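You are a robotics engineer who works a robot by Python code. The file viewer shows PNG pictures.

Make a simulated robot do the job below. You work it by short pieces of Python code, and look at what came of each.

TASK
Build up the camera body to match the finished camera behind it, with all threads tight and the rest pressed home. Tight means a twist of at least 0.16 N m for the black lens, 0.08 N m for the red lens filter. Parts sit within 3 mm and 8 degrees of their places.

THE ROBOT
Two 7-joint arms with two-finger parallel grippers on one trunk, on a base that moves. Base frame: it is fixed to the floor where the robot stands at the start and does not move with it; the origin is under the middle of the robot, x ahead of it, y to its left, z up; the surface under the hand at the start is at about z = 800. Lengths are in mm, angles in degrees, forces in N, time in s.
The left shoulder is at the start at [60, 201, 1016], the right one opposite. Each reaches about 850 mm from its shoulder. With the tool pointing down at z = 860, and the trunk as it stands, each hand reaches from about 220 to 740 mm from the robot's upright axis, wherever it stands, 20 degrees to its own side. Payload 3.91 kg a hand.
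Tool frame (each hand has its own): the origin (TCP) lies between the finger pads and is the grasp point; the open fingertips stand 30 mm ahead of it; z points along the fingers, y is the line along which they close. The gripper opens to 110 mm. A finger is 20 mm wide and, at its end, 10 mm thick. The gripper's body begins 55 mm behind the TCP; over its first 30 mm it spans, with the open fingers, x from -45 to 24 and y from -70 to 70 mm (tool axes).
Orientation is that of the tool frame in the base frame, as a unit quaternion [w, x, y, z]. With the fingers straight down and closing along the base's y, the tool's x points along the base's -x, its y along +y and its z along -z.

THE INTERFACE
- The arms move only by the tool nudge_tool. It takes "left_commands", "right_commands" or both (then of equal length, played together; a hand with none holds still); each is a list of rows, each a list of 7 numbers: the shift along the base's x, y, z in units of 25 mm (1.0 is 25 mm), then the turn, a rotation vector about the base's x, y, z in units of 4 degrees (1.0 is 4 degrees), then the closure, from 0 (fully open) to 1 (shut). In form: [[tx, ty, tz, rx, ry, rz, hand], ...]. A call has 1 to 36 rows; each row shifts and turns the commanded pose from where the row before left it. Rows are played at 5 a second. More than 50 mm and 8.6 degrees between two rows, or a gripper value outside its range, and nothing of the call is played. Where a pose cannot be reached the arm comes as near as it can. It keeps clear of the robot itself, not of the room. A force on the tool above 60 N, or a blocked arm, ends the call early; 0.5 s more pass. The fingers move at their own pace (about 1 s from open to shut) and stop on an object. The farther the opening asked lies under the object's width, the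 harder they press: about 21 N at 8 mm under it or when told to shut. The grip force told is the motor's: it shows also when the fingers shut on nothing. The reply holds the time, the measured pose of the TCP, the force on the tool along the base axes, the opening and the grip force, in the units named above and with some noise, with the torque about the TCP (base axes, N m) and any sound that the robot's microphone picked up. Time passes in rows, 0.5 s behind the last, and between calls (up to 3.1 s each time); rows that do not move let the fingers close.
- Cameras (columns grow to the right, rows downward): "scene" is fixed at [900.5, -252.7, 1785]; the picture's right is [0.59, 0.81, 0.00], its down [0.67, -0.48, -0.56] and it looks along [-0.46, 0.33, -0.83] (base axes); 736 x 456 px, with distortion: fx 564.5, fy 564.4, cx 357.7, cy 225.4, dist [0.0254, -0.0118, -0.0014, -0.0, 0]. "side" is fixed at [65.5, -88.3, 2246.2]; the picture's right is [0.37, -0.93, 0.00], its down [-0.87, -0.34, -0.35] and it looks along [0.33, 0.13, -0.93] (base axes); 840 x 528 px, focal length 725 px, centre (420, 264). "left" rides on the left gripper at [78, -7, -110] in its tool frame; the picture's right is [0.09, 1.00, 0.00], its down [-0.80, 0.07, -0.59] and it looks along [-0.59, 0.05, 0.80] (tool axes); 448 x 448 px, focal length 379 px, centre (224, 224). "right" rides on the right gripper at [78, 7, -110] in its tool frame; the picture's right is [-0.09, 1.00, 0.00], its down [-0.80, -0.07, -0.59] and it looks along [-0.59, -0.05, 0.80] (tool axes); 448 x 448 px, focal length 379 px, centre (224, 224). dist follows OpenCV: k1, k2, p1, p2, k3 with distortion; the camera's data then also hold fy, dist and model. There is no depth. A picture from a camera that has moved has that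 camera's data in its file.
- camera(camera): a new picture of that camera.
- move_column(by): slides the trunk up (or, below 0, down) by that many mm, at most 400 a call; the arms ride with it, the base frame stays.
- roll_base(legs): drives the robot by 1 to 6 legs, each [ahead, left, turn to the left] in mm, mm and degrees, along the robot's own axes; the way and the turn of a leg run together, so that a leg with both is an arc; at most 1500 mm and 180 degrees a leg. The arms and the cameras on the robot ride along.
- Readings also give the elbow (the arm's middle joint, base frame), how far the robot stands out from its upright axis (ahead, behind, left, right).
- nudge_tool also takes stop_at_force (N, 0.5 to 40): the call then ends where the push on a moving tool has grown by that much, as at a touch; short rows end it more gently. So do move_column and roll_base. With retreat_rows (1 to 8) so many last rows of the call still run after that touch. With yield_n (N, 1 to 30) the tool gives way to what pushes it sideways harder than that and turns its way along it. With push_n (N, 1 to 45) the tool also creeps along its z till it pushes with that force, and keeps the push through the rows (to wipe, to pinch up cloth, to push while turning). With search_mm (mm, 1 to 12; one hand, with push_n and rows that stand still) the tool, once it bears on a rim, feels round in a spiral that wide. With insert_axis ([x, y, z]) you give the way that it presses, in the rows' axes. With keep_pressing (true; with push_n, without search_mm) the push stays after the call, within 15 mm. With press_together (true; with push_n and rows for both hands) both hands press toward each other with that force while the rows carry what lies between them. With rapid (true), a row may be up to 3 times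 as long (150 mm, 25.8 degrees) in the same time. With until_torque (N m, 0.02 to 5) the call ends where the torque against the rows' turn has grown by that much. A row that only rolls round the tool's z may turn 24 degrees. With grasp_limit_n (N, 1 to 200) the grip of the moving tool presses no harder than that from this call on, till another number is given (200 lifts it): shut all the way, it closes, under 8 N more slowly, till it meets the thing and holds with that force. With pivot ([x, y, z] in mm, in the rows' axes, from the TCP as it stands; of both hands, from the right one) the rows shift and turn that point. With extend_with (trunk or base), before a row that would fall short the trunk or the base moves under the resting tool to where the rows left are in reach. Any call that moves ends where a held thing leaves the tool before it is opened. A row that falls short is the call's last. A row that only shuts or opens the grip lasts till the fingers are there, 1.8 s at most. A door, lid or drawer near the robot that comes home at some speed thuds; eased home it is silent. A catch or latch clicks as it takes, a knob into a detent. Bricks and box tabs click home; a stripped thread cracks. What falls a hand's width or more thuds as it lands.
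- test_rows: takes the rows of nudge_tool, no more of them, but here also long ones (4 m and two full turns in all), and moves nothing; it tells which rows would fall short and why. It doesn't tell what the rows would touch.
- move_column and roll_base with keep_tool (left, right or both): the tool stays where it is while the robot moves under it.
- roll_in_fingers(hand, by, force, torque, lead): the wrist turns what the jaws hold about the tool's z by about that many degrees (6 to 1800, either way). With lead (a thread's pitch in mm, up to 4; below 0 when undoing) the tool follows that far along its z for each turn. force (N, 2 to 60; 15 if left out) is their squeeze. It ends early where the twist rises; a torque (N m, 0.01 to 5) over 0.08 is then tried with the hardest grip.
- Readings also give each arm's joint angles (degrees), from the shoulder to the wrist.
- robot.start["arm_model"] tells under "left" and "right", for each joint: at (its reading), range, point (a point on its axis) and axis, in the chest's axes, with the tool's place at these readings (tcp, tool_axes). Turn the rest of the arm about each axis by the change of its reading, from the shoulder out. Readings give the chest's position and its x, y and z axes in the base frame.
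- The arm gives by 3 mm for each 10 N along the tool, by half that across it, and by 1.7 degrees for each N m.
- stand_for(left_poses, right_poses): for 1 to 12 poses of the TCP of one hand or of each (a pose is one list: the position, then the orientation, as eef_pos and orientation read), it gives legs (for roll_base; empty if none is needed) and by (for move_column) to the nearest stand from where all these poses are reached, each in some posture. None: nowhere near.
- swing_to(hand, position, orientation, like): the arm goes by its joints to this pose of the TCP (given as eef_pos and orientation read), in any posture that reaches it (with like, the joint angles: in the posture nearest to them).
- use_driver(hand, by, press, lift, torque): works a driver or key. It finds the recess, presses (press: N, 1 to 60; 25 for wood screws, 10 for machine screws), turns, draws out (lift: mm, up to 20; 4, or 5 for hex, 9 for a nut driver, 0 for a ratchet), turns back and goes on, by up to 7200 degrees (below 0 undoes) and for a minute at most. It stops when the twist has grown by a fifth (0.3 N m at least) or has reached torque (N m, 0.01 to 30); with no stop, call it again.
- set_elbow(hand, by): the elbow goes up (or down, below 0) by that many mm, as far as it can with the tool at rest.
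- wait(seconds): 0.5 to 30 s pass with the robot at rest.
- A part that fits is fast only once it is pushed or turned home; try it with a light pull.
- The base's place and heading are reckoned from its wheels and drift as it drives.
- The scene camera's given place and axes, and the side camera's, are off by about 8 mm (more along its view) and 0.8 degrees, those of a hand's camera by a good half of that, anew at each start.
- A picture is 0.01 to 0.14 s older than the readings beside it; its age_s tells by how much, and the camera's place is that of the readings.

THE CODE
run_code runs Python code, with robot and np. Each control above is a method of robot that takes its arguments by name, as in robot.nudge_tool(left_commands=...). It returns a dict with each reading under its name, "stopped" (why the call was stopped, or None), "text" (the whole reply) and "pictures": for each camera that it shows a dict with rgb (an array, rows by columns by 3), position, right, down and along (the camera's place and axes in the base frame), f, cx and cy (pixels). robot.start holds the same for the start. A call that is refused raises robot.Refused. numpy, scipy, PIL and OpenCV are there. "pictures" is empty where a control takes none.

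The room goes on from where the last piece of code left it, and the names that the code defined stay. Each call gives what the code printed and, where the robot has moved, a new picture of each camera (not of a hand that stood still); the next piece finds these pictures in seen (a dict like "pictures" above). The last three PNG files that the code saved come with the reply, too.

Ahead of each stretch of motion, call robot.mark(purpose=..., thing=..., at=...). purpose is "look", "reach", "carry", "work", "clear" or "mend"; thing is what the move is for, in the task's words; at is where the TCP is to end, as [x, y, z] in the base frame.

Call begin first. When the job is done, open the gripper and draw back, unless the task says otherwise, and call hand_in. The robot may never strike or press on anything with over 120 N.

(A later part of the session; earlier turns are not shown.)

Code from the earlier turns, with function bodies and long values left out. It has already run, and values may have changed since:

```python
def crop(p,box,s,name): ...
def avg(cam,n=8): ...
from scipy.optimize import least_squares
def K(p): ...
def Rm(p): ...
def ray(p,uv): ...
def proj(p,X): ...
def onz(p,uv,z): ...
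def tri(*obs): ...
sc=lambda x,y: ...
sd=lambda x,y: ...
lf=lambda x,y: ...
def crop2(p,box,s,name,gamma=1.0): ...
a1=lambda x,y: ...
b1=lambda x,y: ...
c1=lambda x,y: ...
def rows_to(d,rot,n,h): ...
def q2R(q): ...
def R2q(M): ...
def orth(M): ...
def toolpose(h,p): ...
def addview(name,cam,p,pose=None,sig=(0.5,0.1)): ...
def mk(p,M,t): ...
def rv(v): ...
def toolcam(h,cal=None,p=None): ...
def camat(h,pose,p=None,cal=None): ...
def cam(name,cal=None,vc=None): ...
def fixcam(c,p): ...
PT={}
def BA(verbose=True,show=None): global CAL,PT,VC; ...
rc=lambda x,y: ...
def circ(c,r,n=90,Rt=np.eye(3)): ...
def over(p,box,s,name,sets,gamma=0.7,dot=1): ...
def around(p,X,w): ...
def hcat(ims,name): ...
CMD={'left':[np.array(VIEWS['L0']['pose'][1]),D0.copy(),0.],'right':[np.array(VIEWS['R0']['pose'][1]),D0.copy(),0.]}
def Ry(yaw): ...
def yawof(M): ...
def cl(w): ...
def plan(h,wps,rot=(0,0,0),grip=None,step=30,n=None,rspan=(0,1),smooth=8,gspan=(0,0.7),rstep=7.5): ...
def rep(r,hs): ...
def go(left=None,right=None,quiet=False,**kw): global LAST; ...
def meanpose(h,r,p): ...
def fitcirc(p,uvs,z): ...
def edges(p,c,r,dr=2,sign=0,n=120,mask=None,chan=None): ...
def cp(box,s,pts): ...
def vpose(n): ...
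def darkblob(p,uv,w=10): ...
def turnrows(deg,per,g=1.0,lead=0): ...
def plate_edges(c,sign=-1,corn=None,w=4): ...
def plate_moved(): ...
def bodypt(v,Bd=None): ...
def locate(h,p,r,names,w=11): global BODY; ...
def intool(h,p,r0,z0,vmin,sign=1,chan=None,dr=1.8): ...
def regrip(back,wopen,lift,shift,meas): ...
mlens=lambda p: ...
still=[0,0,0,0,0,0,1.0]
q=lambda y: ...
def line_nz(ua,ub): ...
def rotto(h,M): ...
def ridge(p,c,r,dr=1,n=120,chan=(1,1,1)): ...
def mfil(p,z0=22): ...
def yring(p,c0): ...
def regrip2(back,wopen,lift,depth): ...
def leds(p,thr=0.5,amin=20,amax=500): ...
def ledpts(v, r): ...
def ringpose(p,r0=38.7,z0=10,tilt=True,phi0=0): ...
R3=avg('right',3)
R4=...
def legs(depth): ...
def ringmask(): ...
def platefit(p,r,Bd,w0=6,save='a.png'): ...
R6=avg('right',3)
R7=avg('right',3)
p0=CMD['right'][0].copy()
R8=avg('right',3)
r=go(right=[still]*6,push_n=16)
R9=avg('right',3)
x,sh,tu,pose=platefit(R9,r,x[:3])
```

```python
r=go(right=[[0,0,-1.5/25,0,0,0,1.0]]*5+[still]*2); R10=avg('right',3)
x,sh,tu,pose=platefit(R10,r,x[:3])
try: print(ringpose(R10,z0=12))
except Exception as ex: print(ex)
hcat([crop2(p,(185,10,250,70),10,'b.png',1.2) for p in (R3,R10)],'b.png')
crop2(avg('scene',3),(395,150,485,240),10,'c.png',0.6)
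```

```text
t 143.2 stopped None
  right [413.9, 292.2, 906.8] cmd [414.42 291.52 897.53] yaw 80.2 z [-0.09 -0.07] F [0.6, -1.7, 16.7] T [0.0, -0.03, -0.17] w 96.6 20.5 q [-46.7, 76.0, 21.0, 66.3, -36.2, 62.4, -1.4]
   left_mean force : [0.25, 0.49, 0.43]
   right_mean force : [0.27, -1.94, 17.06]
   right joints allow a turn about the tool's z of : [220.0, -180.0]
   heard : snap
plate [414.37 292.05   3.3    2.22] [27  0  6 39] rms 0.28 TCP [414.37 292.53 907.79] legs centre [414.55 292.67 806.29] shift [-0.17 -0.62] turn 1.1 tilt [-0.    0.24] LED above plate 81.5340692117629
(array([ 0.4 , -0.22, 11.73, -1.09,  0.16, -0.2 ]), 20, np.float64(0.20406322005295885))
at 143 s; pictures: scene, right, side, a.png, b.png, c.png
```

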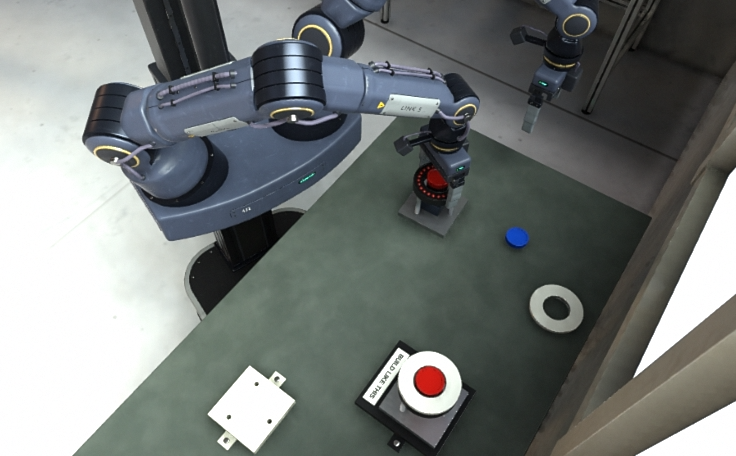

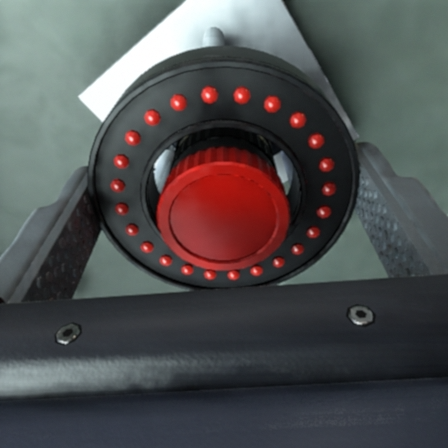

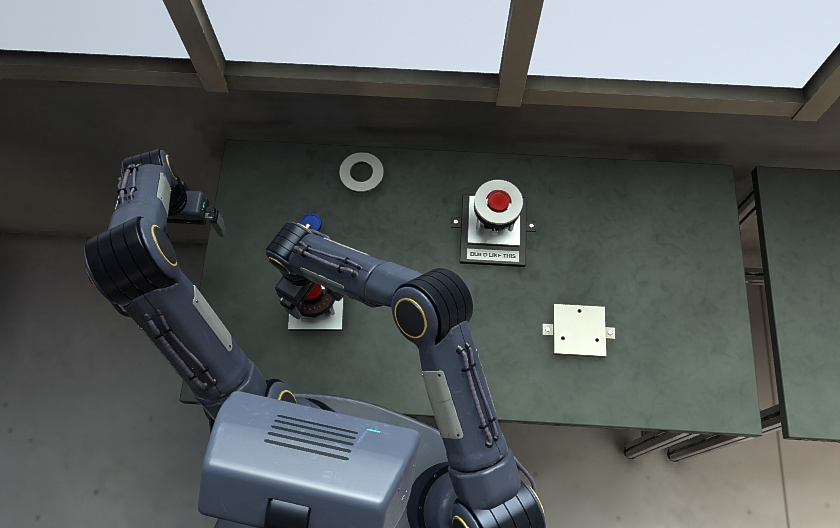

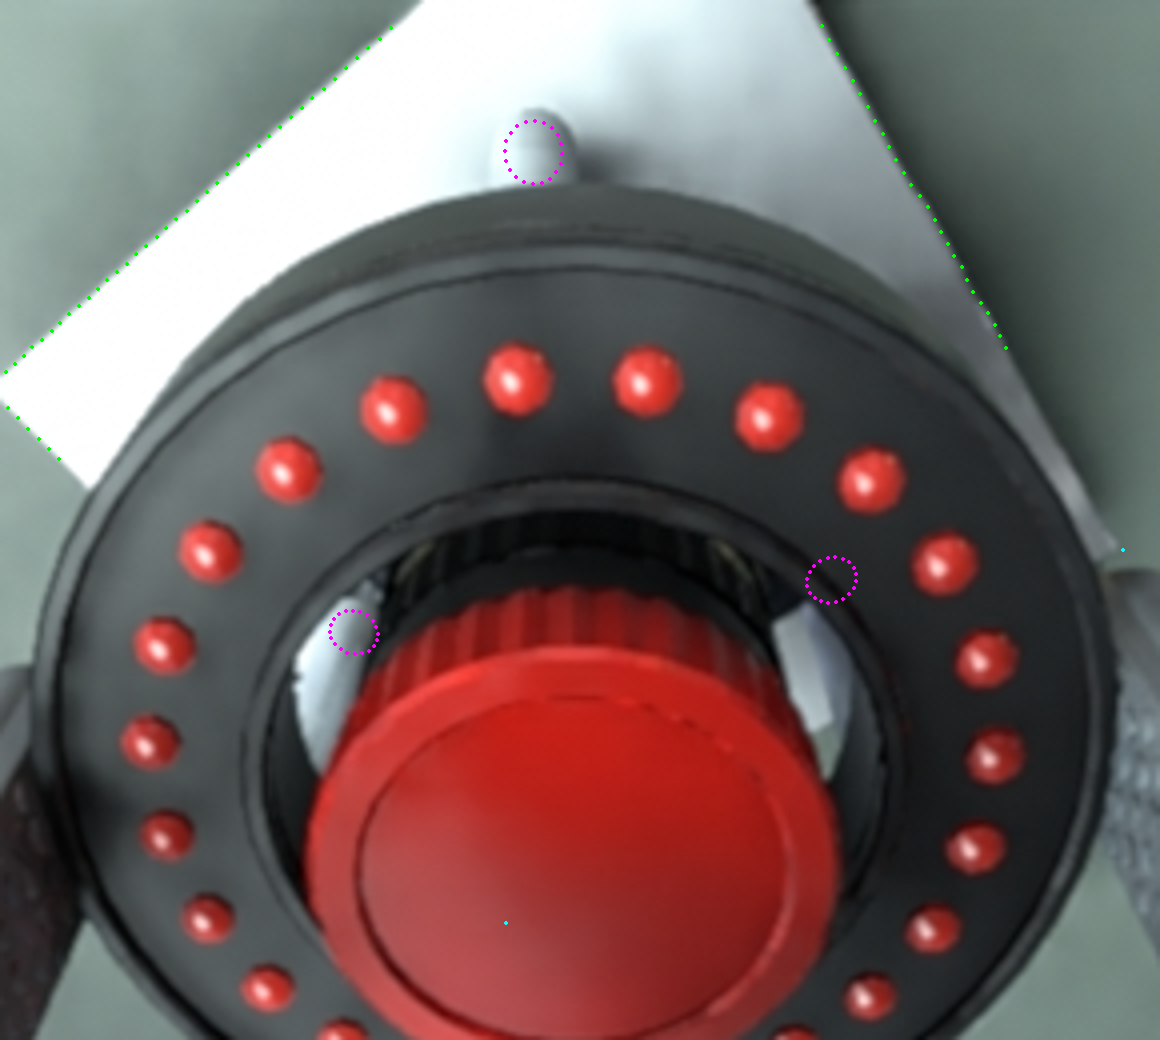

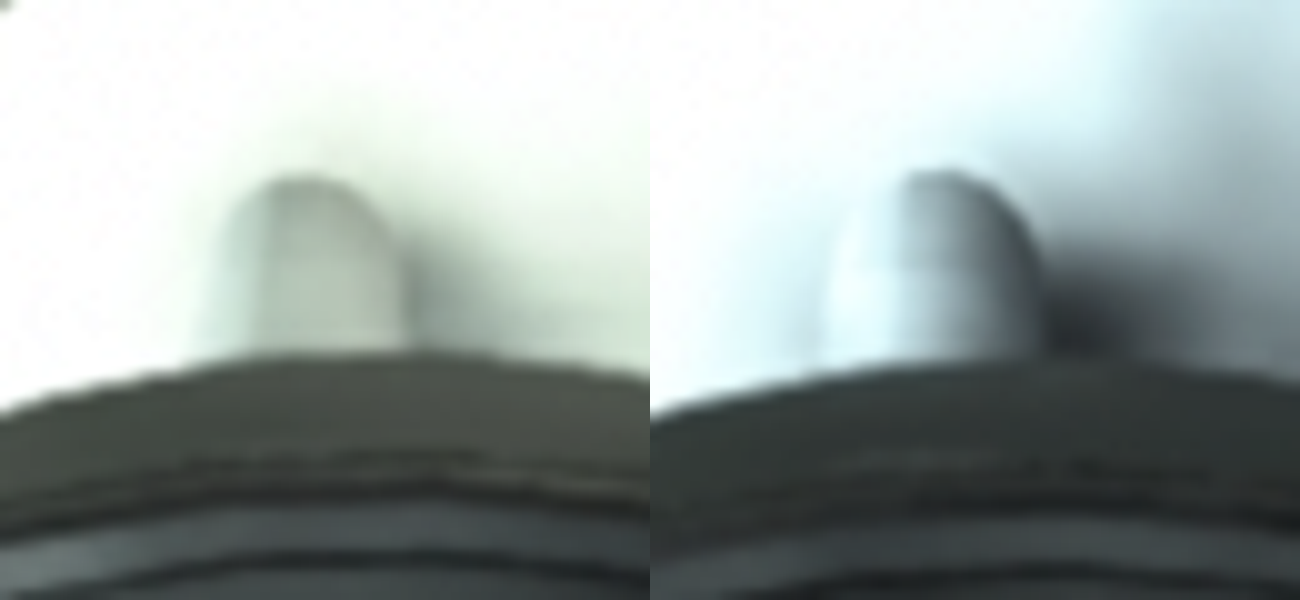

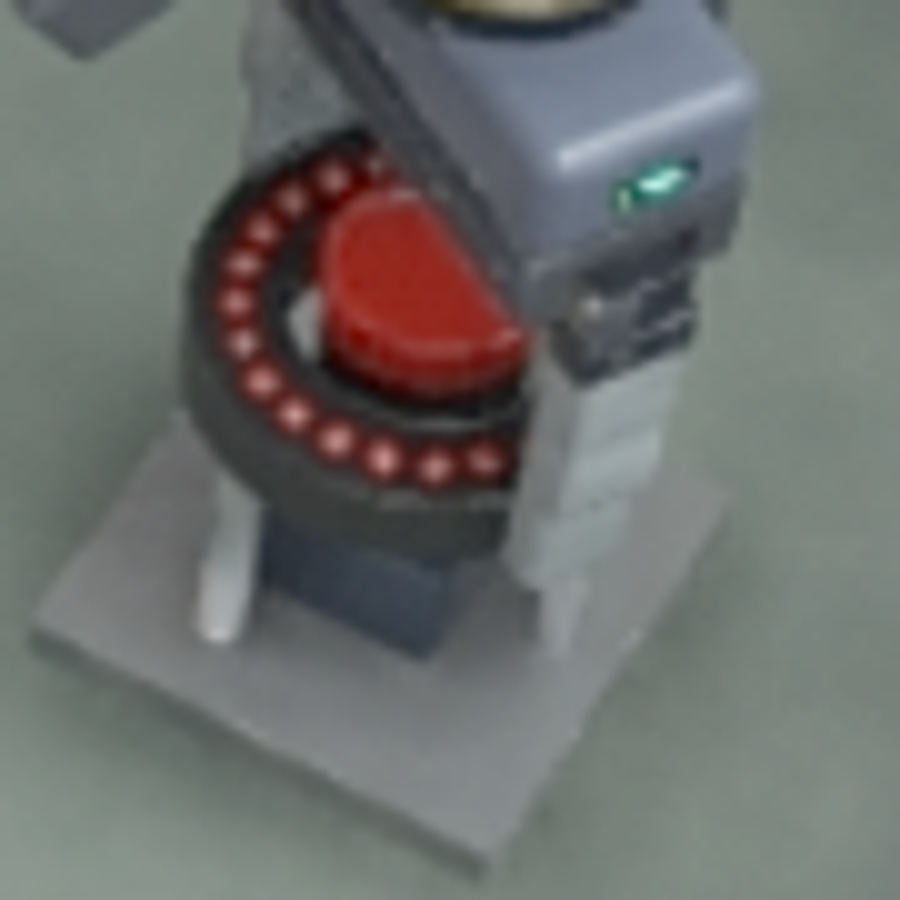

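```python
r=go(right=[[0,0,1.75/25,0,0,-0.15/4,1.0]]*4+[still]*2); R11=avg('right',3)
x,sh,tu,pose=platefit(R11,r,x[:3])
print(ringpose(R11,z0=12))
hcat([crop2(p,(130,80,320,290),3,'b.png',0.7) for p in (R10,R11)],'a.png')
```

```text
t 144.5 stopped None
  right [413.8, 292.1, 906.8] cmd [414.42 291.52 904.53] yaw 80.2 z [0. 0.] F [1.7, 0.3, 3.0] T [0.07, 0.01, 0.03] w 96.6 20.6 q [-46.8, 75.7, 20.9, 66.7, -36.2, 62.1, -1.2]
   left_mean force : [-0.17, -0.03, -0.27]
   right_mean force : [2.43, -0.72, 2.78]
   right joints allow a turn about the tool's z of : [220.0, -180.0]
plate [414.44 292.14   3.23   2.12] [27  0  6 39] rms 0.26 TCP [414.32 292.43 907.78] legs centre [414.59 292.7  806.28] shift [-0.15 -0.56] turn 1.05 tilt [0.06 0.31] LED above plate 81.62793660473955
(array([ 0.4 , -0.24, 11.72, -1.12,  0.14, -0.19]), 20, np.float64(0.2057323153349842))
at 145 s; pictures: scene, side, b.png, a.png
```

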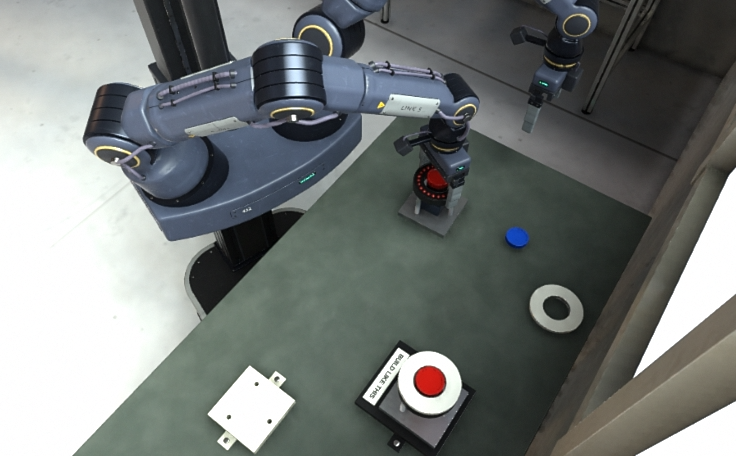

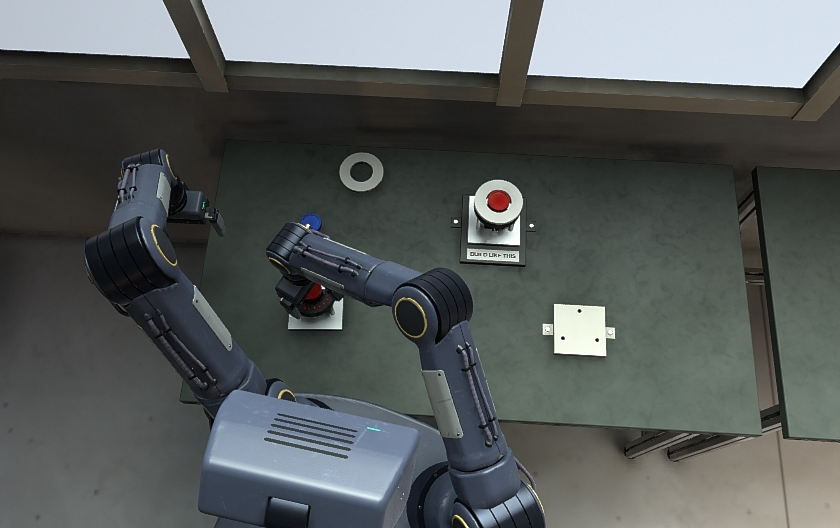

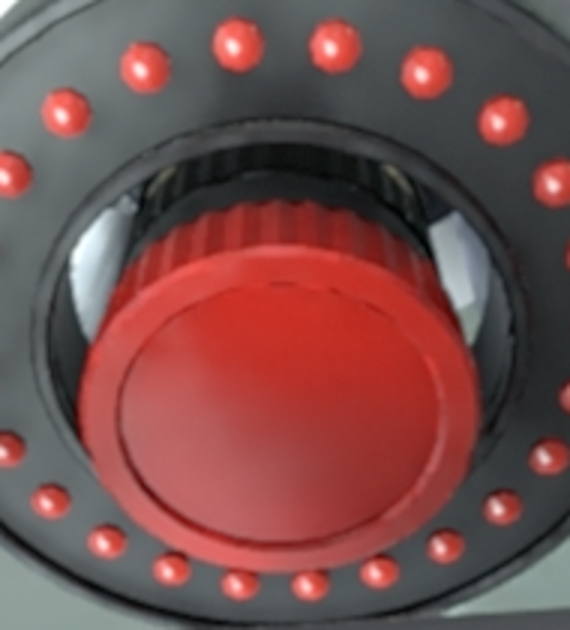

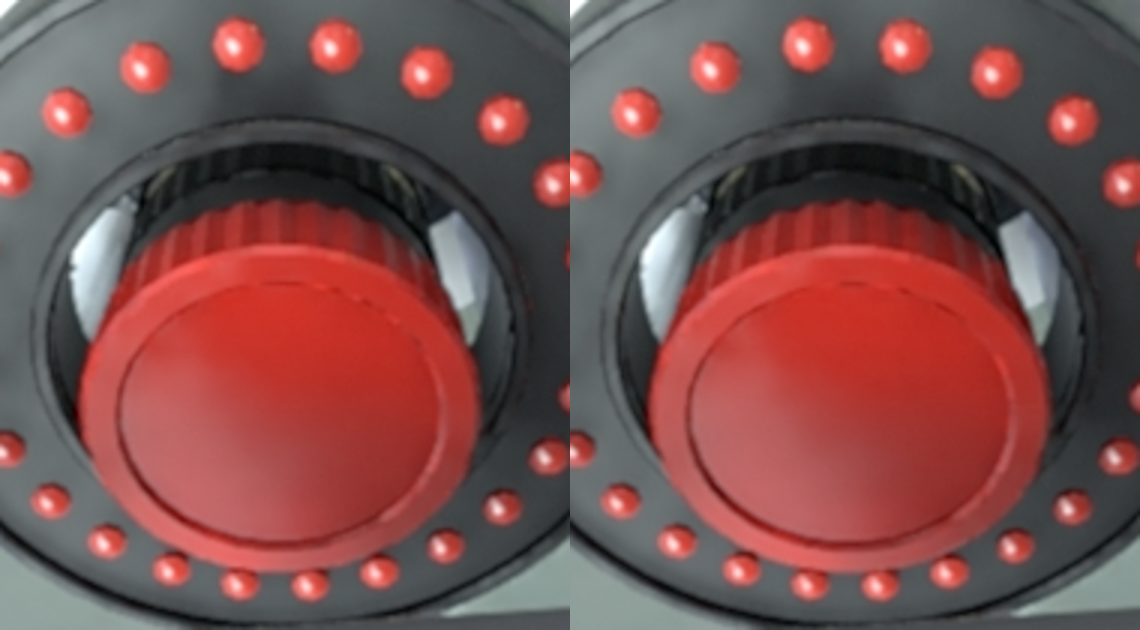

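```python
r=go(right=[[-0.15/25,0,1.3/25,0,0,0,1.0]]*3+[still]*2); R12=avg('right',3)
x,sh,tu,pose=platefit(R12,r,x[:3])
print(ringpose(R12,z0=12))
hcat([crop2(p,(130,80,320,290),3,'a.png',0.7) for p in (R10,R12)],'a.png')
```

```text
t 145.6 stopped None
  right [413.4, 292.0, 907.5] cmd [413.97 291.52 908.43] yaw 80.0 z [-0.09 -0.07] F [-0.3, 0.4, -8.9] T [-0.03, -0.02, -0.02] w 96.6 20.5 q [-46.9, 75.7, 20.8, 66.8, -35.9, 62.3, -0.8]
   left_mean force : [-0.04, -0.2, 0.35]
   right_mean force : [0.07, 0.03, -7.99]
   right joints allow a turn about the tool's z of : [220.0, -180.0]
plate [413.61 291.85   2.93   1.79] [26  0  6 39] rms 0.22 TCP [413.67 292.2  907.61] legs centre [413.72 292.21 806.11] shift [-0.11 -0.36] turn 1.03 tilt [-0.07  0.17] LED above plate 81.7916701460449
(array([ 0.41, -0.24, 11.73, -1.1 ,  0.14, -0.32]), 20, np.float64(0.20579717078693233))
at 146 s; pictures: scene, side, a.png
```

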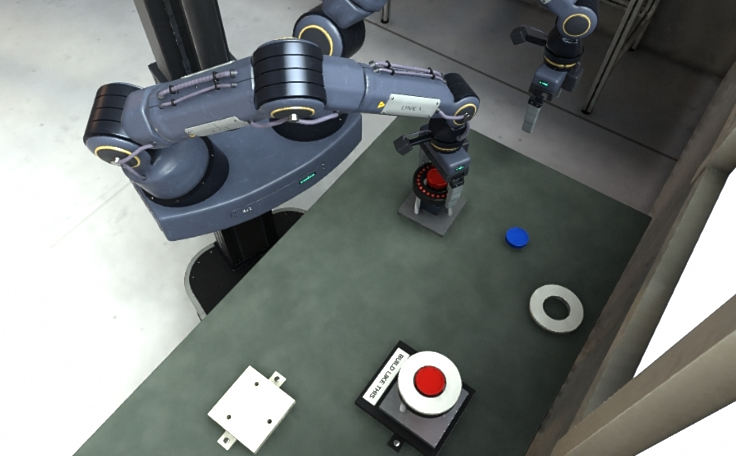

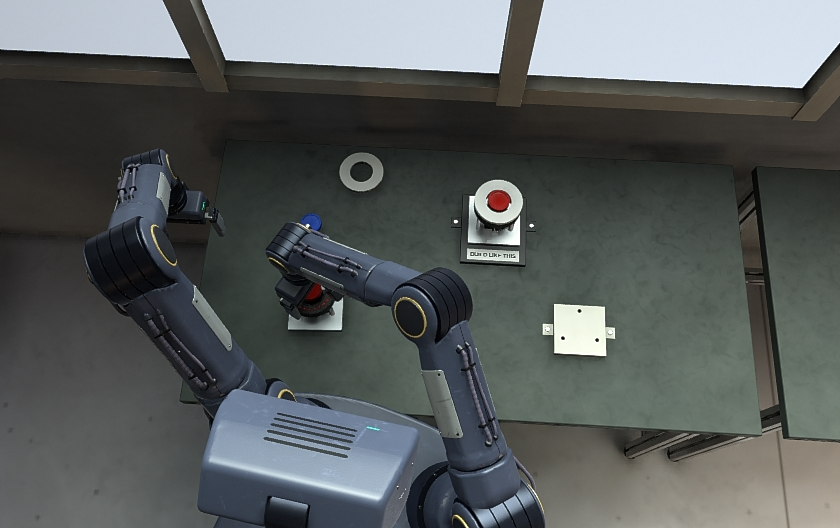

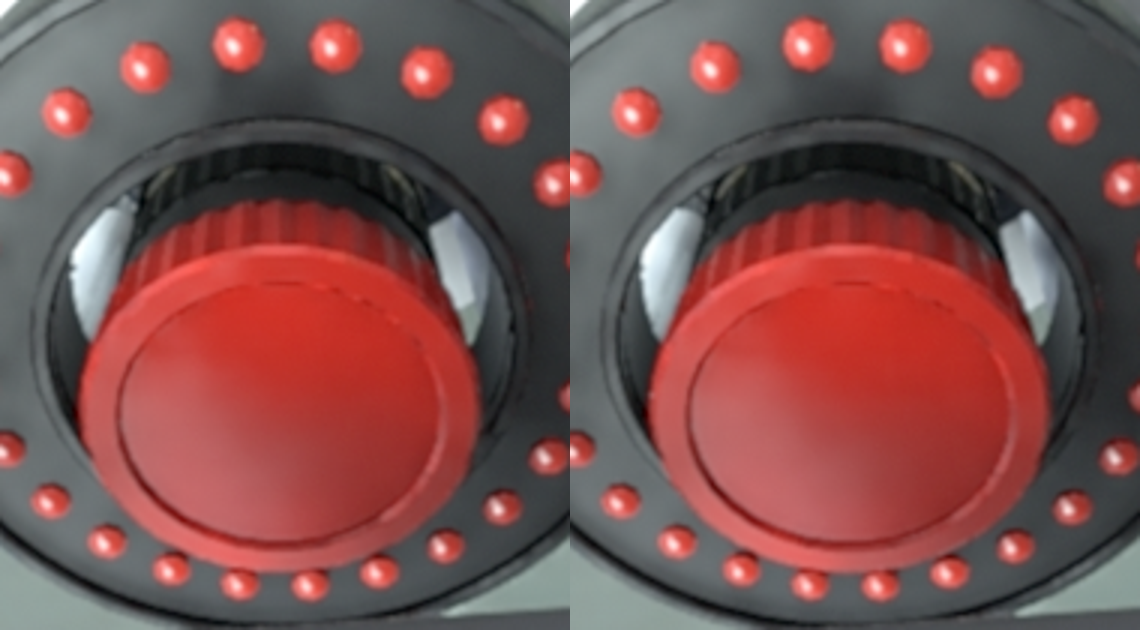

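```python
CMD['right'][1],CMD['right'][0]=pose
robot.mark(purpose='clear',thing='ring light',at=[450,-70,1000])
r=go(right=[[0,0,-1/25,0,0,0,1.0]]*2+[[0,0,0,0,0,0,0.0]])
if r['right_gripper_width']>106:
    r=go(right=plan('right',[(413.7,292.2,985),(450,-70,1000)],step=40,smooth=10))
    robot.mark(purpose='reach',thing='white diffuser ring',at=[734,328,832])
    CMD['left'][0]=np.array(r['left_eef_pos']); CMD['left'][1]=q2R(r['left_orientation'])
    rows=plan('left',[(715,338,895),(732,328,868)],rotto('left',Ry(18.3)),step=36)
    print(robot.test_rows(left_commands=rows+[[0,0,-37/25,0,0,0,0]])['text'])
    r=go(left=rows); rd1=r; D1=avg('left',4)
    crop2(D1,(70,10,390,280),3.5,'a.png',0.9)
```

```text
t 146.7 stopped None
  right [412.8, 293.6, 908.2] cmd [413.67 292.2  905.61] yaw 79.7 z [-0.09 -0.07] F [0.5, -0.4, 0.7] T [-0.01, 0.02, 0.0] w 110.0 0.0 q [-47.0, 75.8, 20.8, 66.3, -35.9, 62.5, -0.8]
   right joints allow a turn about the tool's z of : [220.0, -180.0]
t 149.7 stopped None
  right [448.3, -70.7, 1003.7] cmd [ 450.  -70. 1000.] yaw 79.7 z [-0.16  0.01] F [0.9, 0.4, 0.0] T [0.0, 0.02, 0.01] w 110.0 0.0 q [-6.8, 26.0, 20.8, 115.5, -33.6, 54.6, -30.1]
   right joints allow a turn about the tool's z of : [290.0, -170.0]
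every row is in reach
t 153.5 stopped None
  left [730.5, 328.8, 868.9] cmd [732. 328. 868.] yaw 18.3 z [ 0.02 -0.11] F [0.0, 0.1, 0.1] T [-0.02, -0.02, 0.01] w 109.9 0.1 q [4.8, 67.8, -14.2, 44.8, -7.2, 64.6, 11.3]
   left joints allow a turn about the tool's z of : [200.0, -180.0]
at 153 s; pictures: scene, right, left, side, a.png
```

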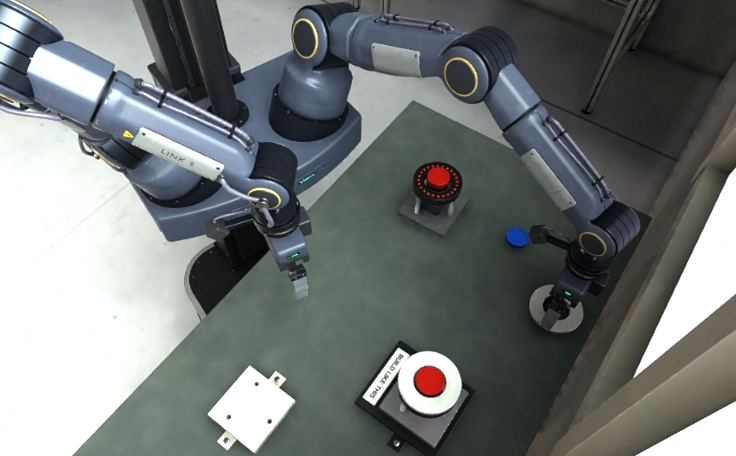

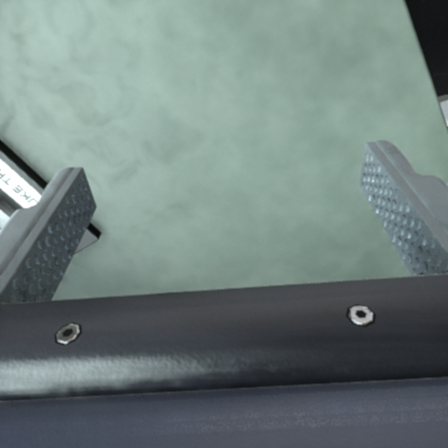

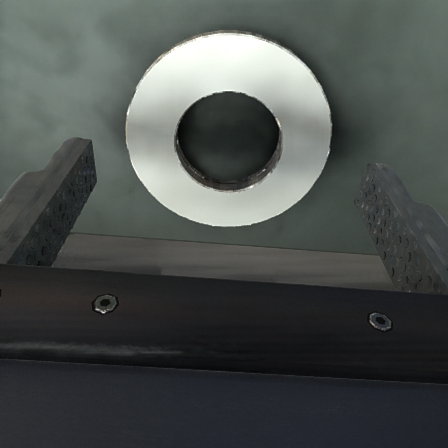

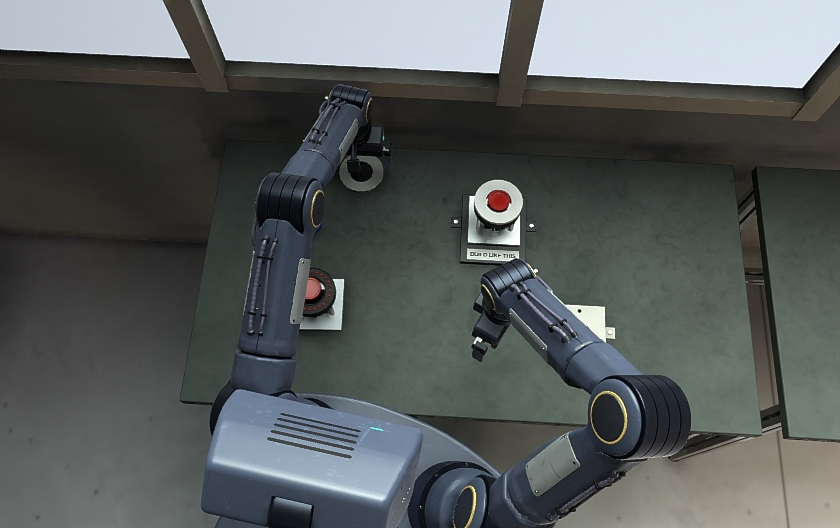

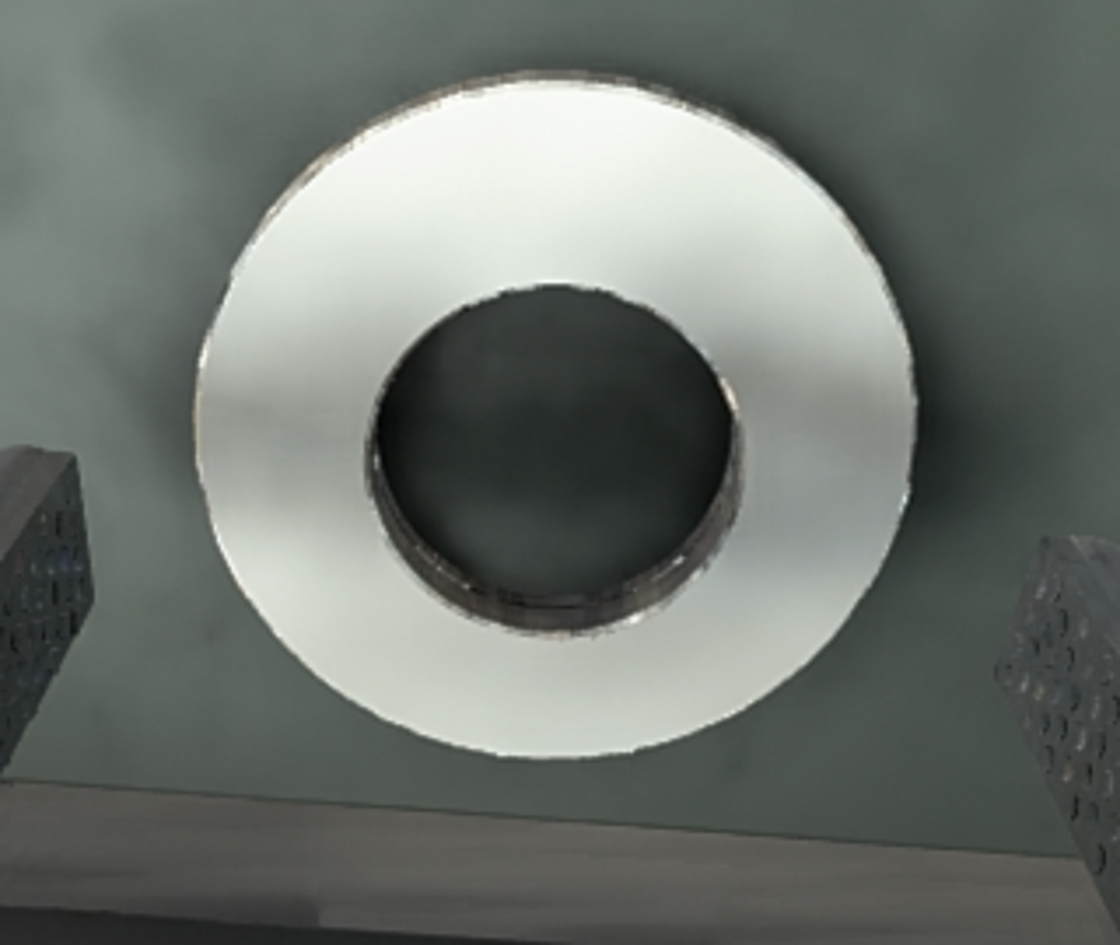

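```python
addview('D1','left',D1,meanpose('left',rd1,D1),sig=(1.2,0.15)); c=cam('D1'); print(vpose('D1')[1])
cc,rr,_=fitcirc(c,cp((70,10),3.5,[(196,420),(917,420),(556,758),(556,80)]),809)
eo=edges(c,cc,rr,1.5,-1,mask=lambda u,a:u[1]>125); ei=edges(c,cc,25.3,1.5,1,mask=lambda u,a:u[1]<125)
for z in (807,808,809,810,811,812): print(fitcirc(c,eo,z),fitcirc(c,ei,z))
for v in 'AB':
    print(v,fitcirc(cam(v),edges(cam(v),PT['diff'],49.5,3,-1),809),fitcirc(cam(v),edges(cam(v),PT['m_diff'],49.5,3,-1),912.4))
cc,rr,_=fitcirc(c,eo,809); ri=fitcirc(c,ei,809)[1]
over(c,(110,20,350,240),5,'a.png',[circ(cc,rr),circ(cc-[0,0,6],rr),circ(cc,ri),circ(cc-[0,0,10],ri)],0.6,1.2)
crop2(D1,(170,140,290,200),10,'b.png',0.5)
```

```text
[729.97 328.35 869.12]
(array([732.7 , 328.83, 807.  ]), np.float64(49.94816953837307), np.float64(0.08534837529589367)) (array([732.41, 328.4 , 807.  ]), np.float64(25.87087602294114), np.float64(0.08547637283148823))
(array([732.27, 328.64, 808.  ]), np.float64(49.657623365569535), np.float64(0.08488809397857366)) (array([731.98, 328.21, 808.  ]), np.float64(25.720367612379317), np.float64(0.0850848967853981))
(array([731.84, 328.45, 809.  ]), np.float64(49.36707740389328), np.float64(0.08442748216276641)) (array([731.55, 328.02, 809.  ]), np.float64(25.56985862407724), np.float64(0.08469303938363737))
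(array([731.41, 328.26, 810.  ]), np.float64(49.076531661439304), np.float64(0.08396653859913172)) (array([731.13, 327.84, 810.  ]), np.float64(25.419349067092618), np.float64(0.08430133190615763))
(array([730.98, 328.07, 811.  ]), np.float64(48.78598614602239), np.float64(0.08350526230299238)) (array([730.7 , 327.65, 811.  ]), np.float64(25.268838950182722), np.float64(0.08398158690508772))
(array([730.56, 327.88, 812.  ]), np.float64(48.49544086583639), np.float64(0.08304365214102916)) (array([730.27, 327.47, 812.  ]), np.float64(25.11832828264257), np.float64(0.08366114322917895))
A (array([732.37, 327.6 , 809.  ]), np.float64(49.310123670747274), np.float64(0.18533668203552622)) (array([723.88,  12.81, 912.4 ]), np.float64(49.603280170541424), np.float64(0.2676658515245265))
B (array([732.28, 327.6 , 809.  ]), np.float64(48.94849486729953), np.float64(0.20893689345715316)) (array([725.27,  12.1 , 912.4 ]), np.float64(49.16539724635576), np.float64(0.22981685470648827))
at 153 s; pictures: a.png, b.png
```

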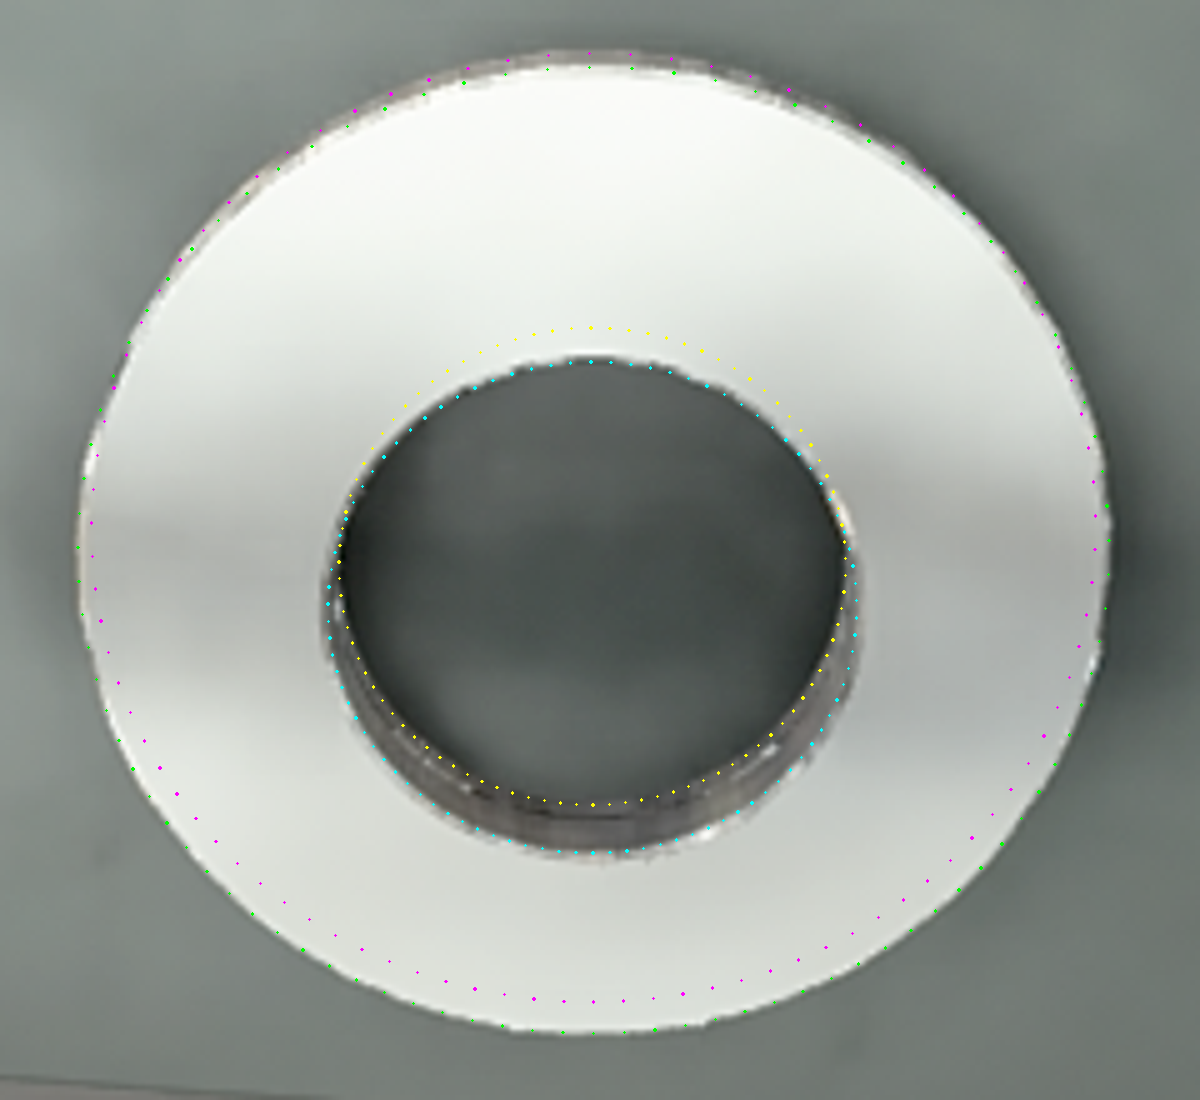

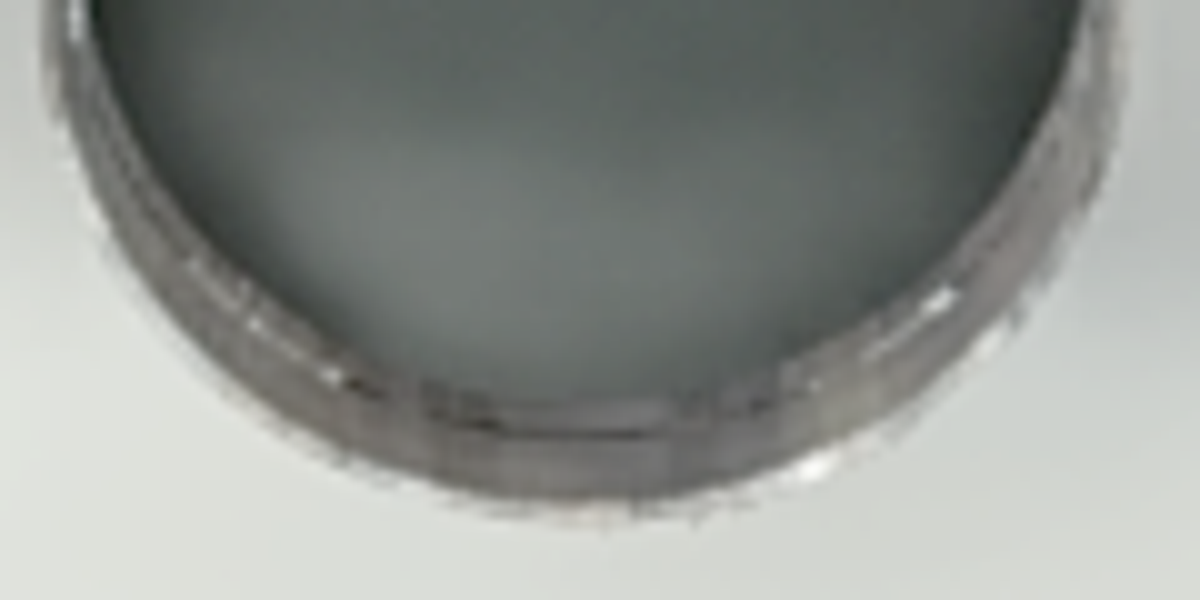

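```python
CMD['left'][1],CMD['left'][0]=vpose('D1')
r=go(left=plan('left',[(731.2,328.1,850),(731.2,328.1,834.5)],step=5,smooth=3),stop_at_force=6); rd2=r; D2=avg('left',3)
def mdif(p,z0=24,c0=None,show=None):
    c=toolcam('left',p=p); cc=np.array([0,0,z0]) if c0 is None else np.array(c0,float)
    for d in (4,1.2):
        eo=edges(c,cc,49,d,-1,mask=lambda u,a:(110<a<250) and u[1]<268)
        ei=edges(c,cc,25.6,min(d,2.5),1,mask=lambda u,a:a<70 or a>290)
        f=least_squares(lambda v:np.r_[np.hypot(*(onz(c,eo,v[2])[:,:2]-v[:2]).T)-49,np.hypot(*(onz(c,ei,v[2])[:,:2]-v[:2]).T)-25.7],cc,loss='soft_l1',f_scale=0.1); cc=f.x
    if show: over(c,(80,20,380,290),4,show,[circ(cc,49),circ(cc,25.7)],0.7,1.2)
    return cc,np.median(np.abs(f.fun))
print(mdif(D1,58),mdif(D2,show='a.png'),toolpose('left',D2)[1])
```

```text
t 155.6 stopped None
  left [730.6, 327.2, 834.4] cmd [731.2 328.1 834.5] yaw 18.3 z [-0.09 -0.13] F [0.3, -0.4, 1.1] T [0.0, 0.01, 0.0] w 109.9 0.1 q [6.1, 71.7, -14.1, 43.1, -7.1, 62.2, 11.2]
   left joints allow a turn about the tool's z of : [200.0, -170.0]
(array([-1.16, -0.57, 58.74]), np.float64(0.13294265122814863)) (array([-0.59,  0.68, 23.43]), np.float64(0.14554059049682522)) [731.5  327.97 832.64]
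at 156 s; pictures: scene, left, side, a.png
```

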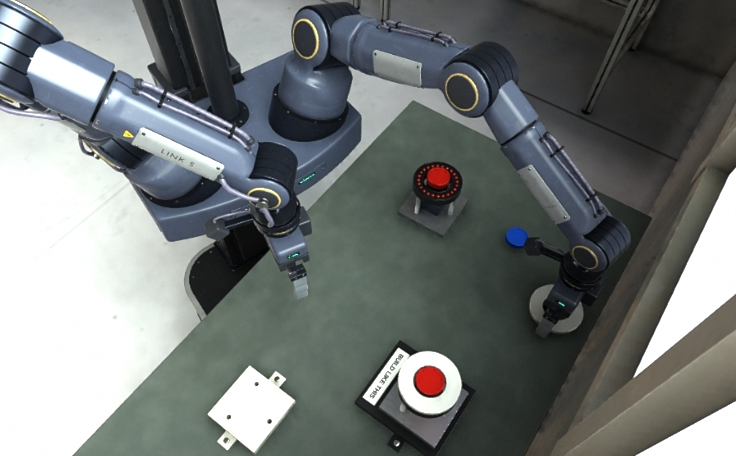

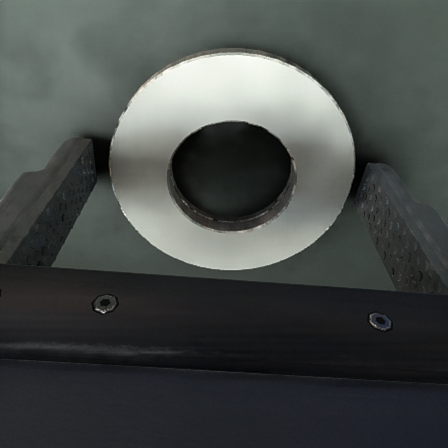

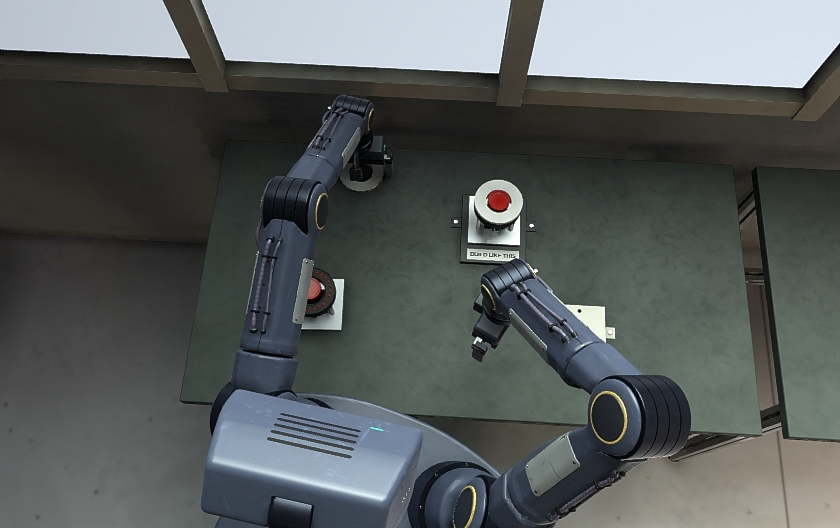

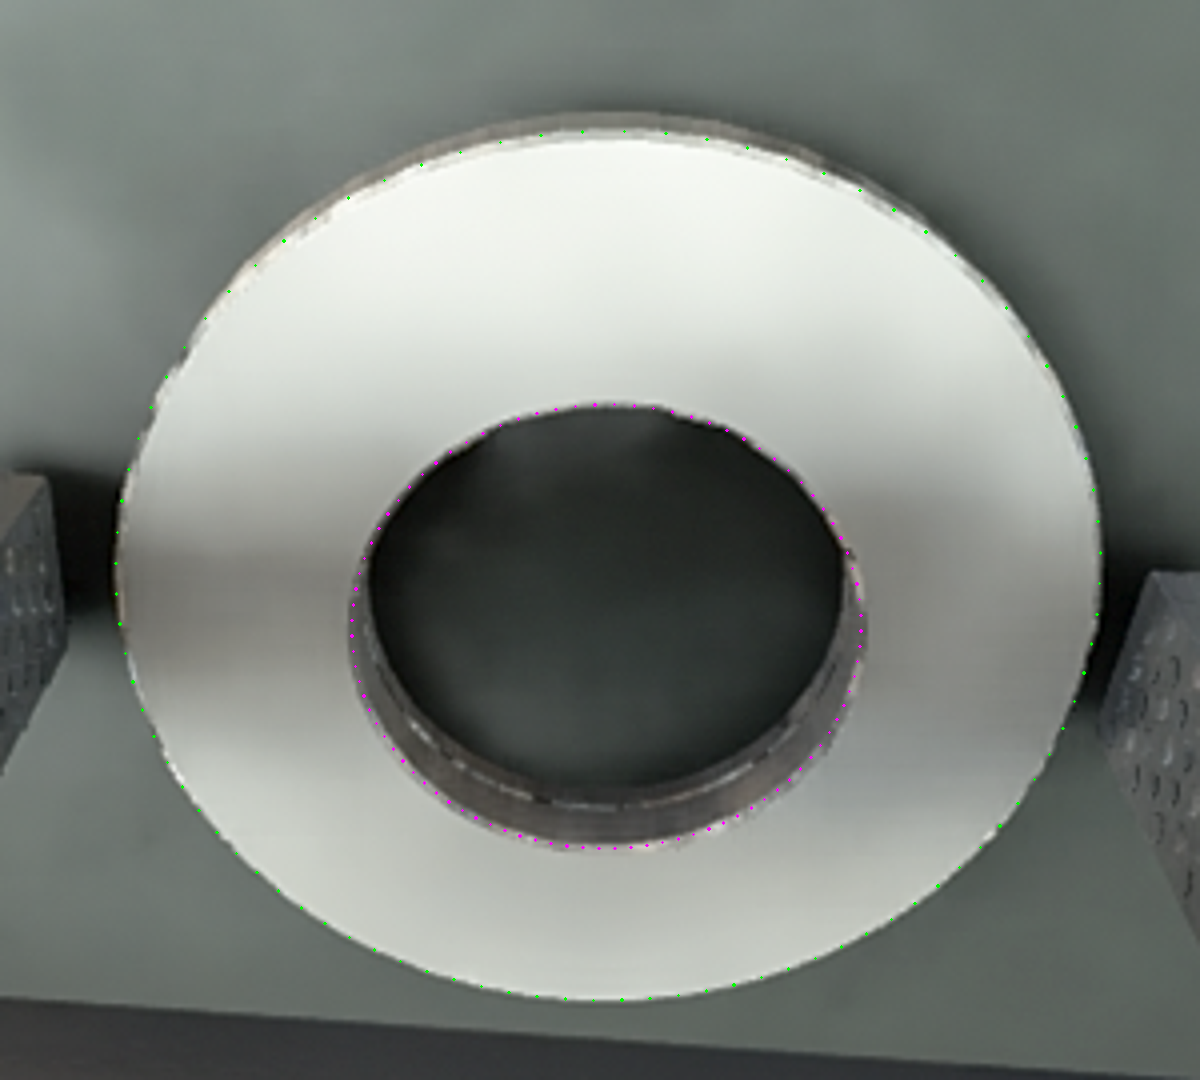

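```python
CMD['left'][1],CMD['left'][0]=meanpose('left',rd2,D2)
r=go(left=[still]); D3=avg('left',3); rd3=r; print(mdif(D3))
if 92<r['left_gripper_width']<100:
    robot.mark(purpose='carry',thing='white diffuser ring',at=[413.5,291.5,926])
    r=go(left=plan('left',[(727,327,875),(560,308,970),(430,293,970),(413.5,291.3,959)],step=34,smooth=10)); rd4=r; D4=avg('left',4)
    print(mdif(D4,show='a.png'),toolpose('left',D4)[1])
```

```text
t 156.8 stopped None
  left [730.5, 327.2, 834.3] cmd [731.05 327.59 833.52] yaw 18.3 z [-0.11 -0.02] F [0.5, -0.6, -0.1] T [-0.03, -0.03, 0.01] w 96.9 21.2 q [6.0, 71.8, -14.1, 43.0, -7.2, 62.2, 11.3]
   left_mean force : [0.0, 0.1, 0.09]
   right_mean force : [-0.1, -0.08, 0.14]
   left joints allow a turn about the tool's z of : [200.0, -170.0]
(array([ 0.16, -0.08, 22.69]), np.float64(0.08186897967647155))
t 159.8 stopped None
  left [411.2, 289.1, 960.5] cmd [413.5 291.3 959. ] yaw 18.3 z [0. 0.] F [-0.2, -0.1, 0.0] T [0.01, 0.01, -0.03] w 96.9 20.8 q [-13.9, 15.2, -24.2, 127.1, -22.6, 37.8, 26.7]
   left joints allow a turn about the tool's z of : [210.0, -230.0]
(array([-0.32, -0.01, 23.  ]), np.float64(0.09697186382622647)) [410.86 289.56 959.37]
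at 160 s; pictures: scene, left, side, a.png
```

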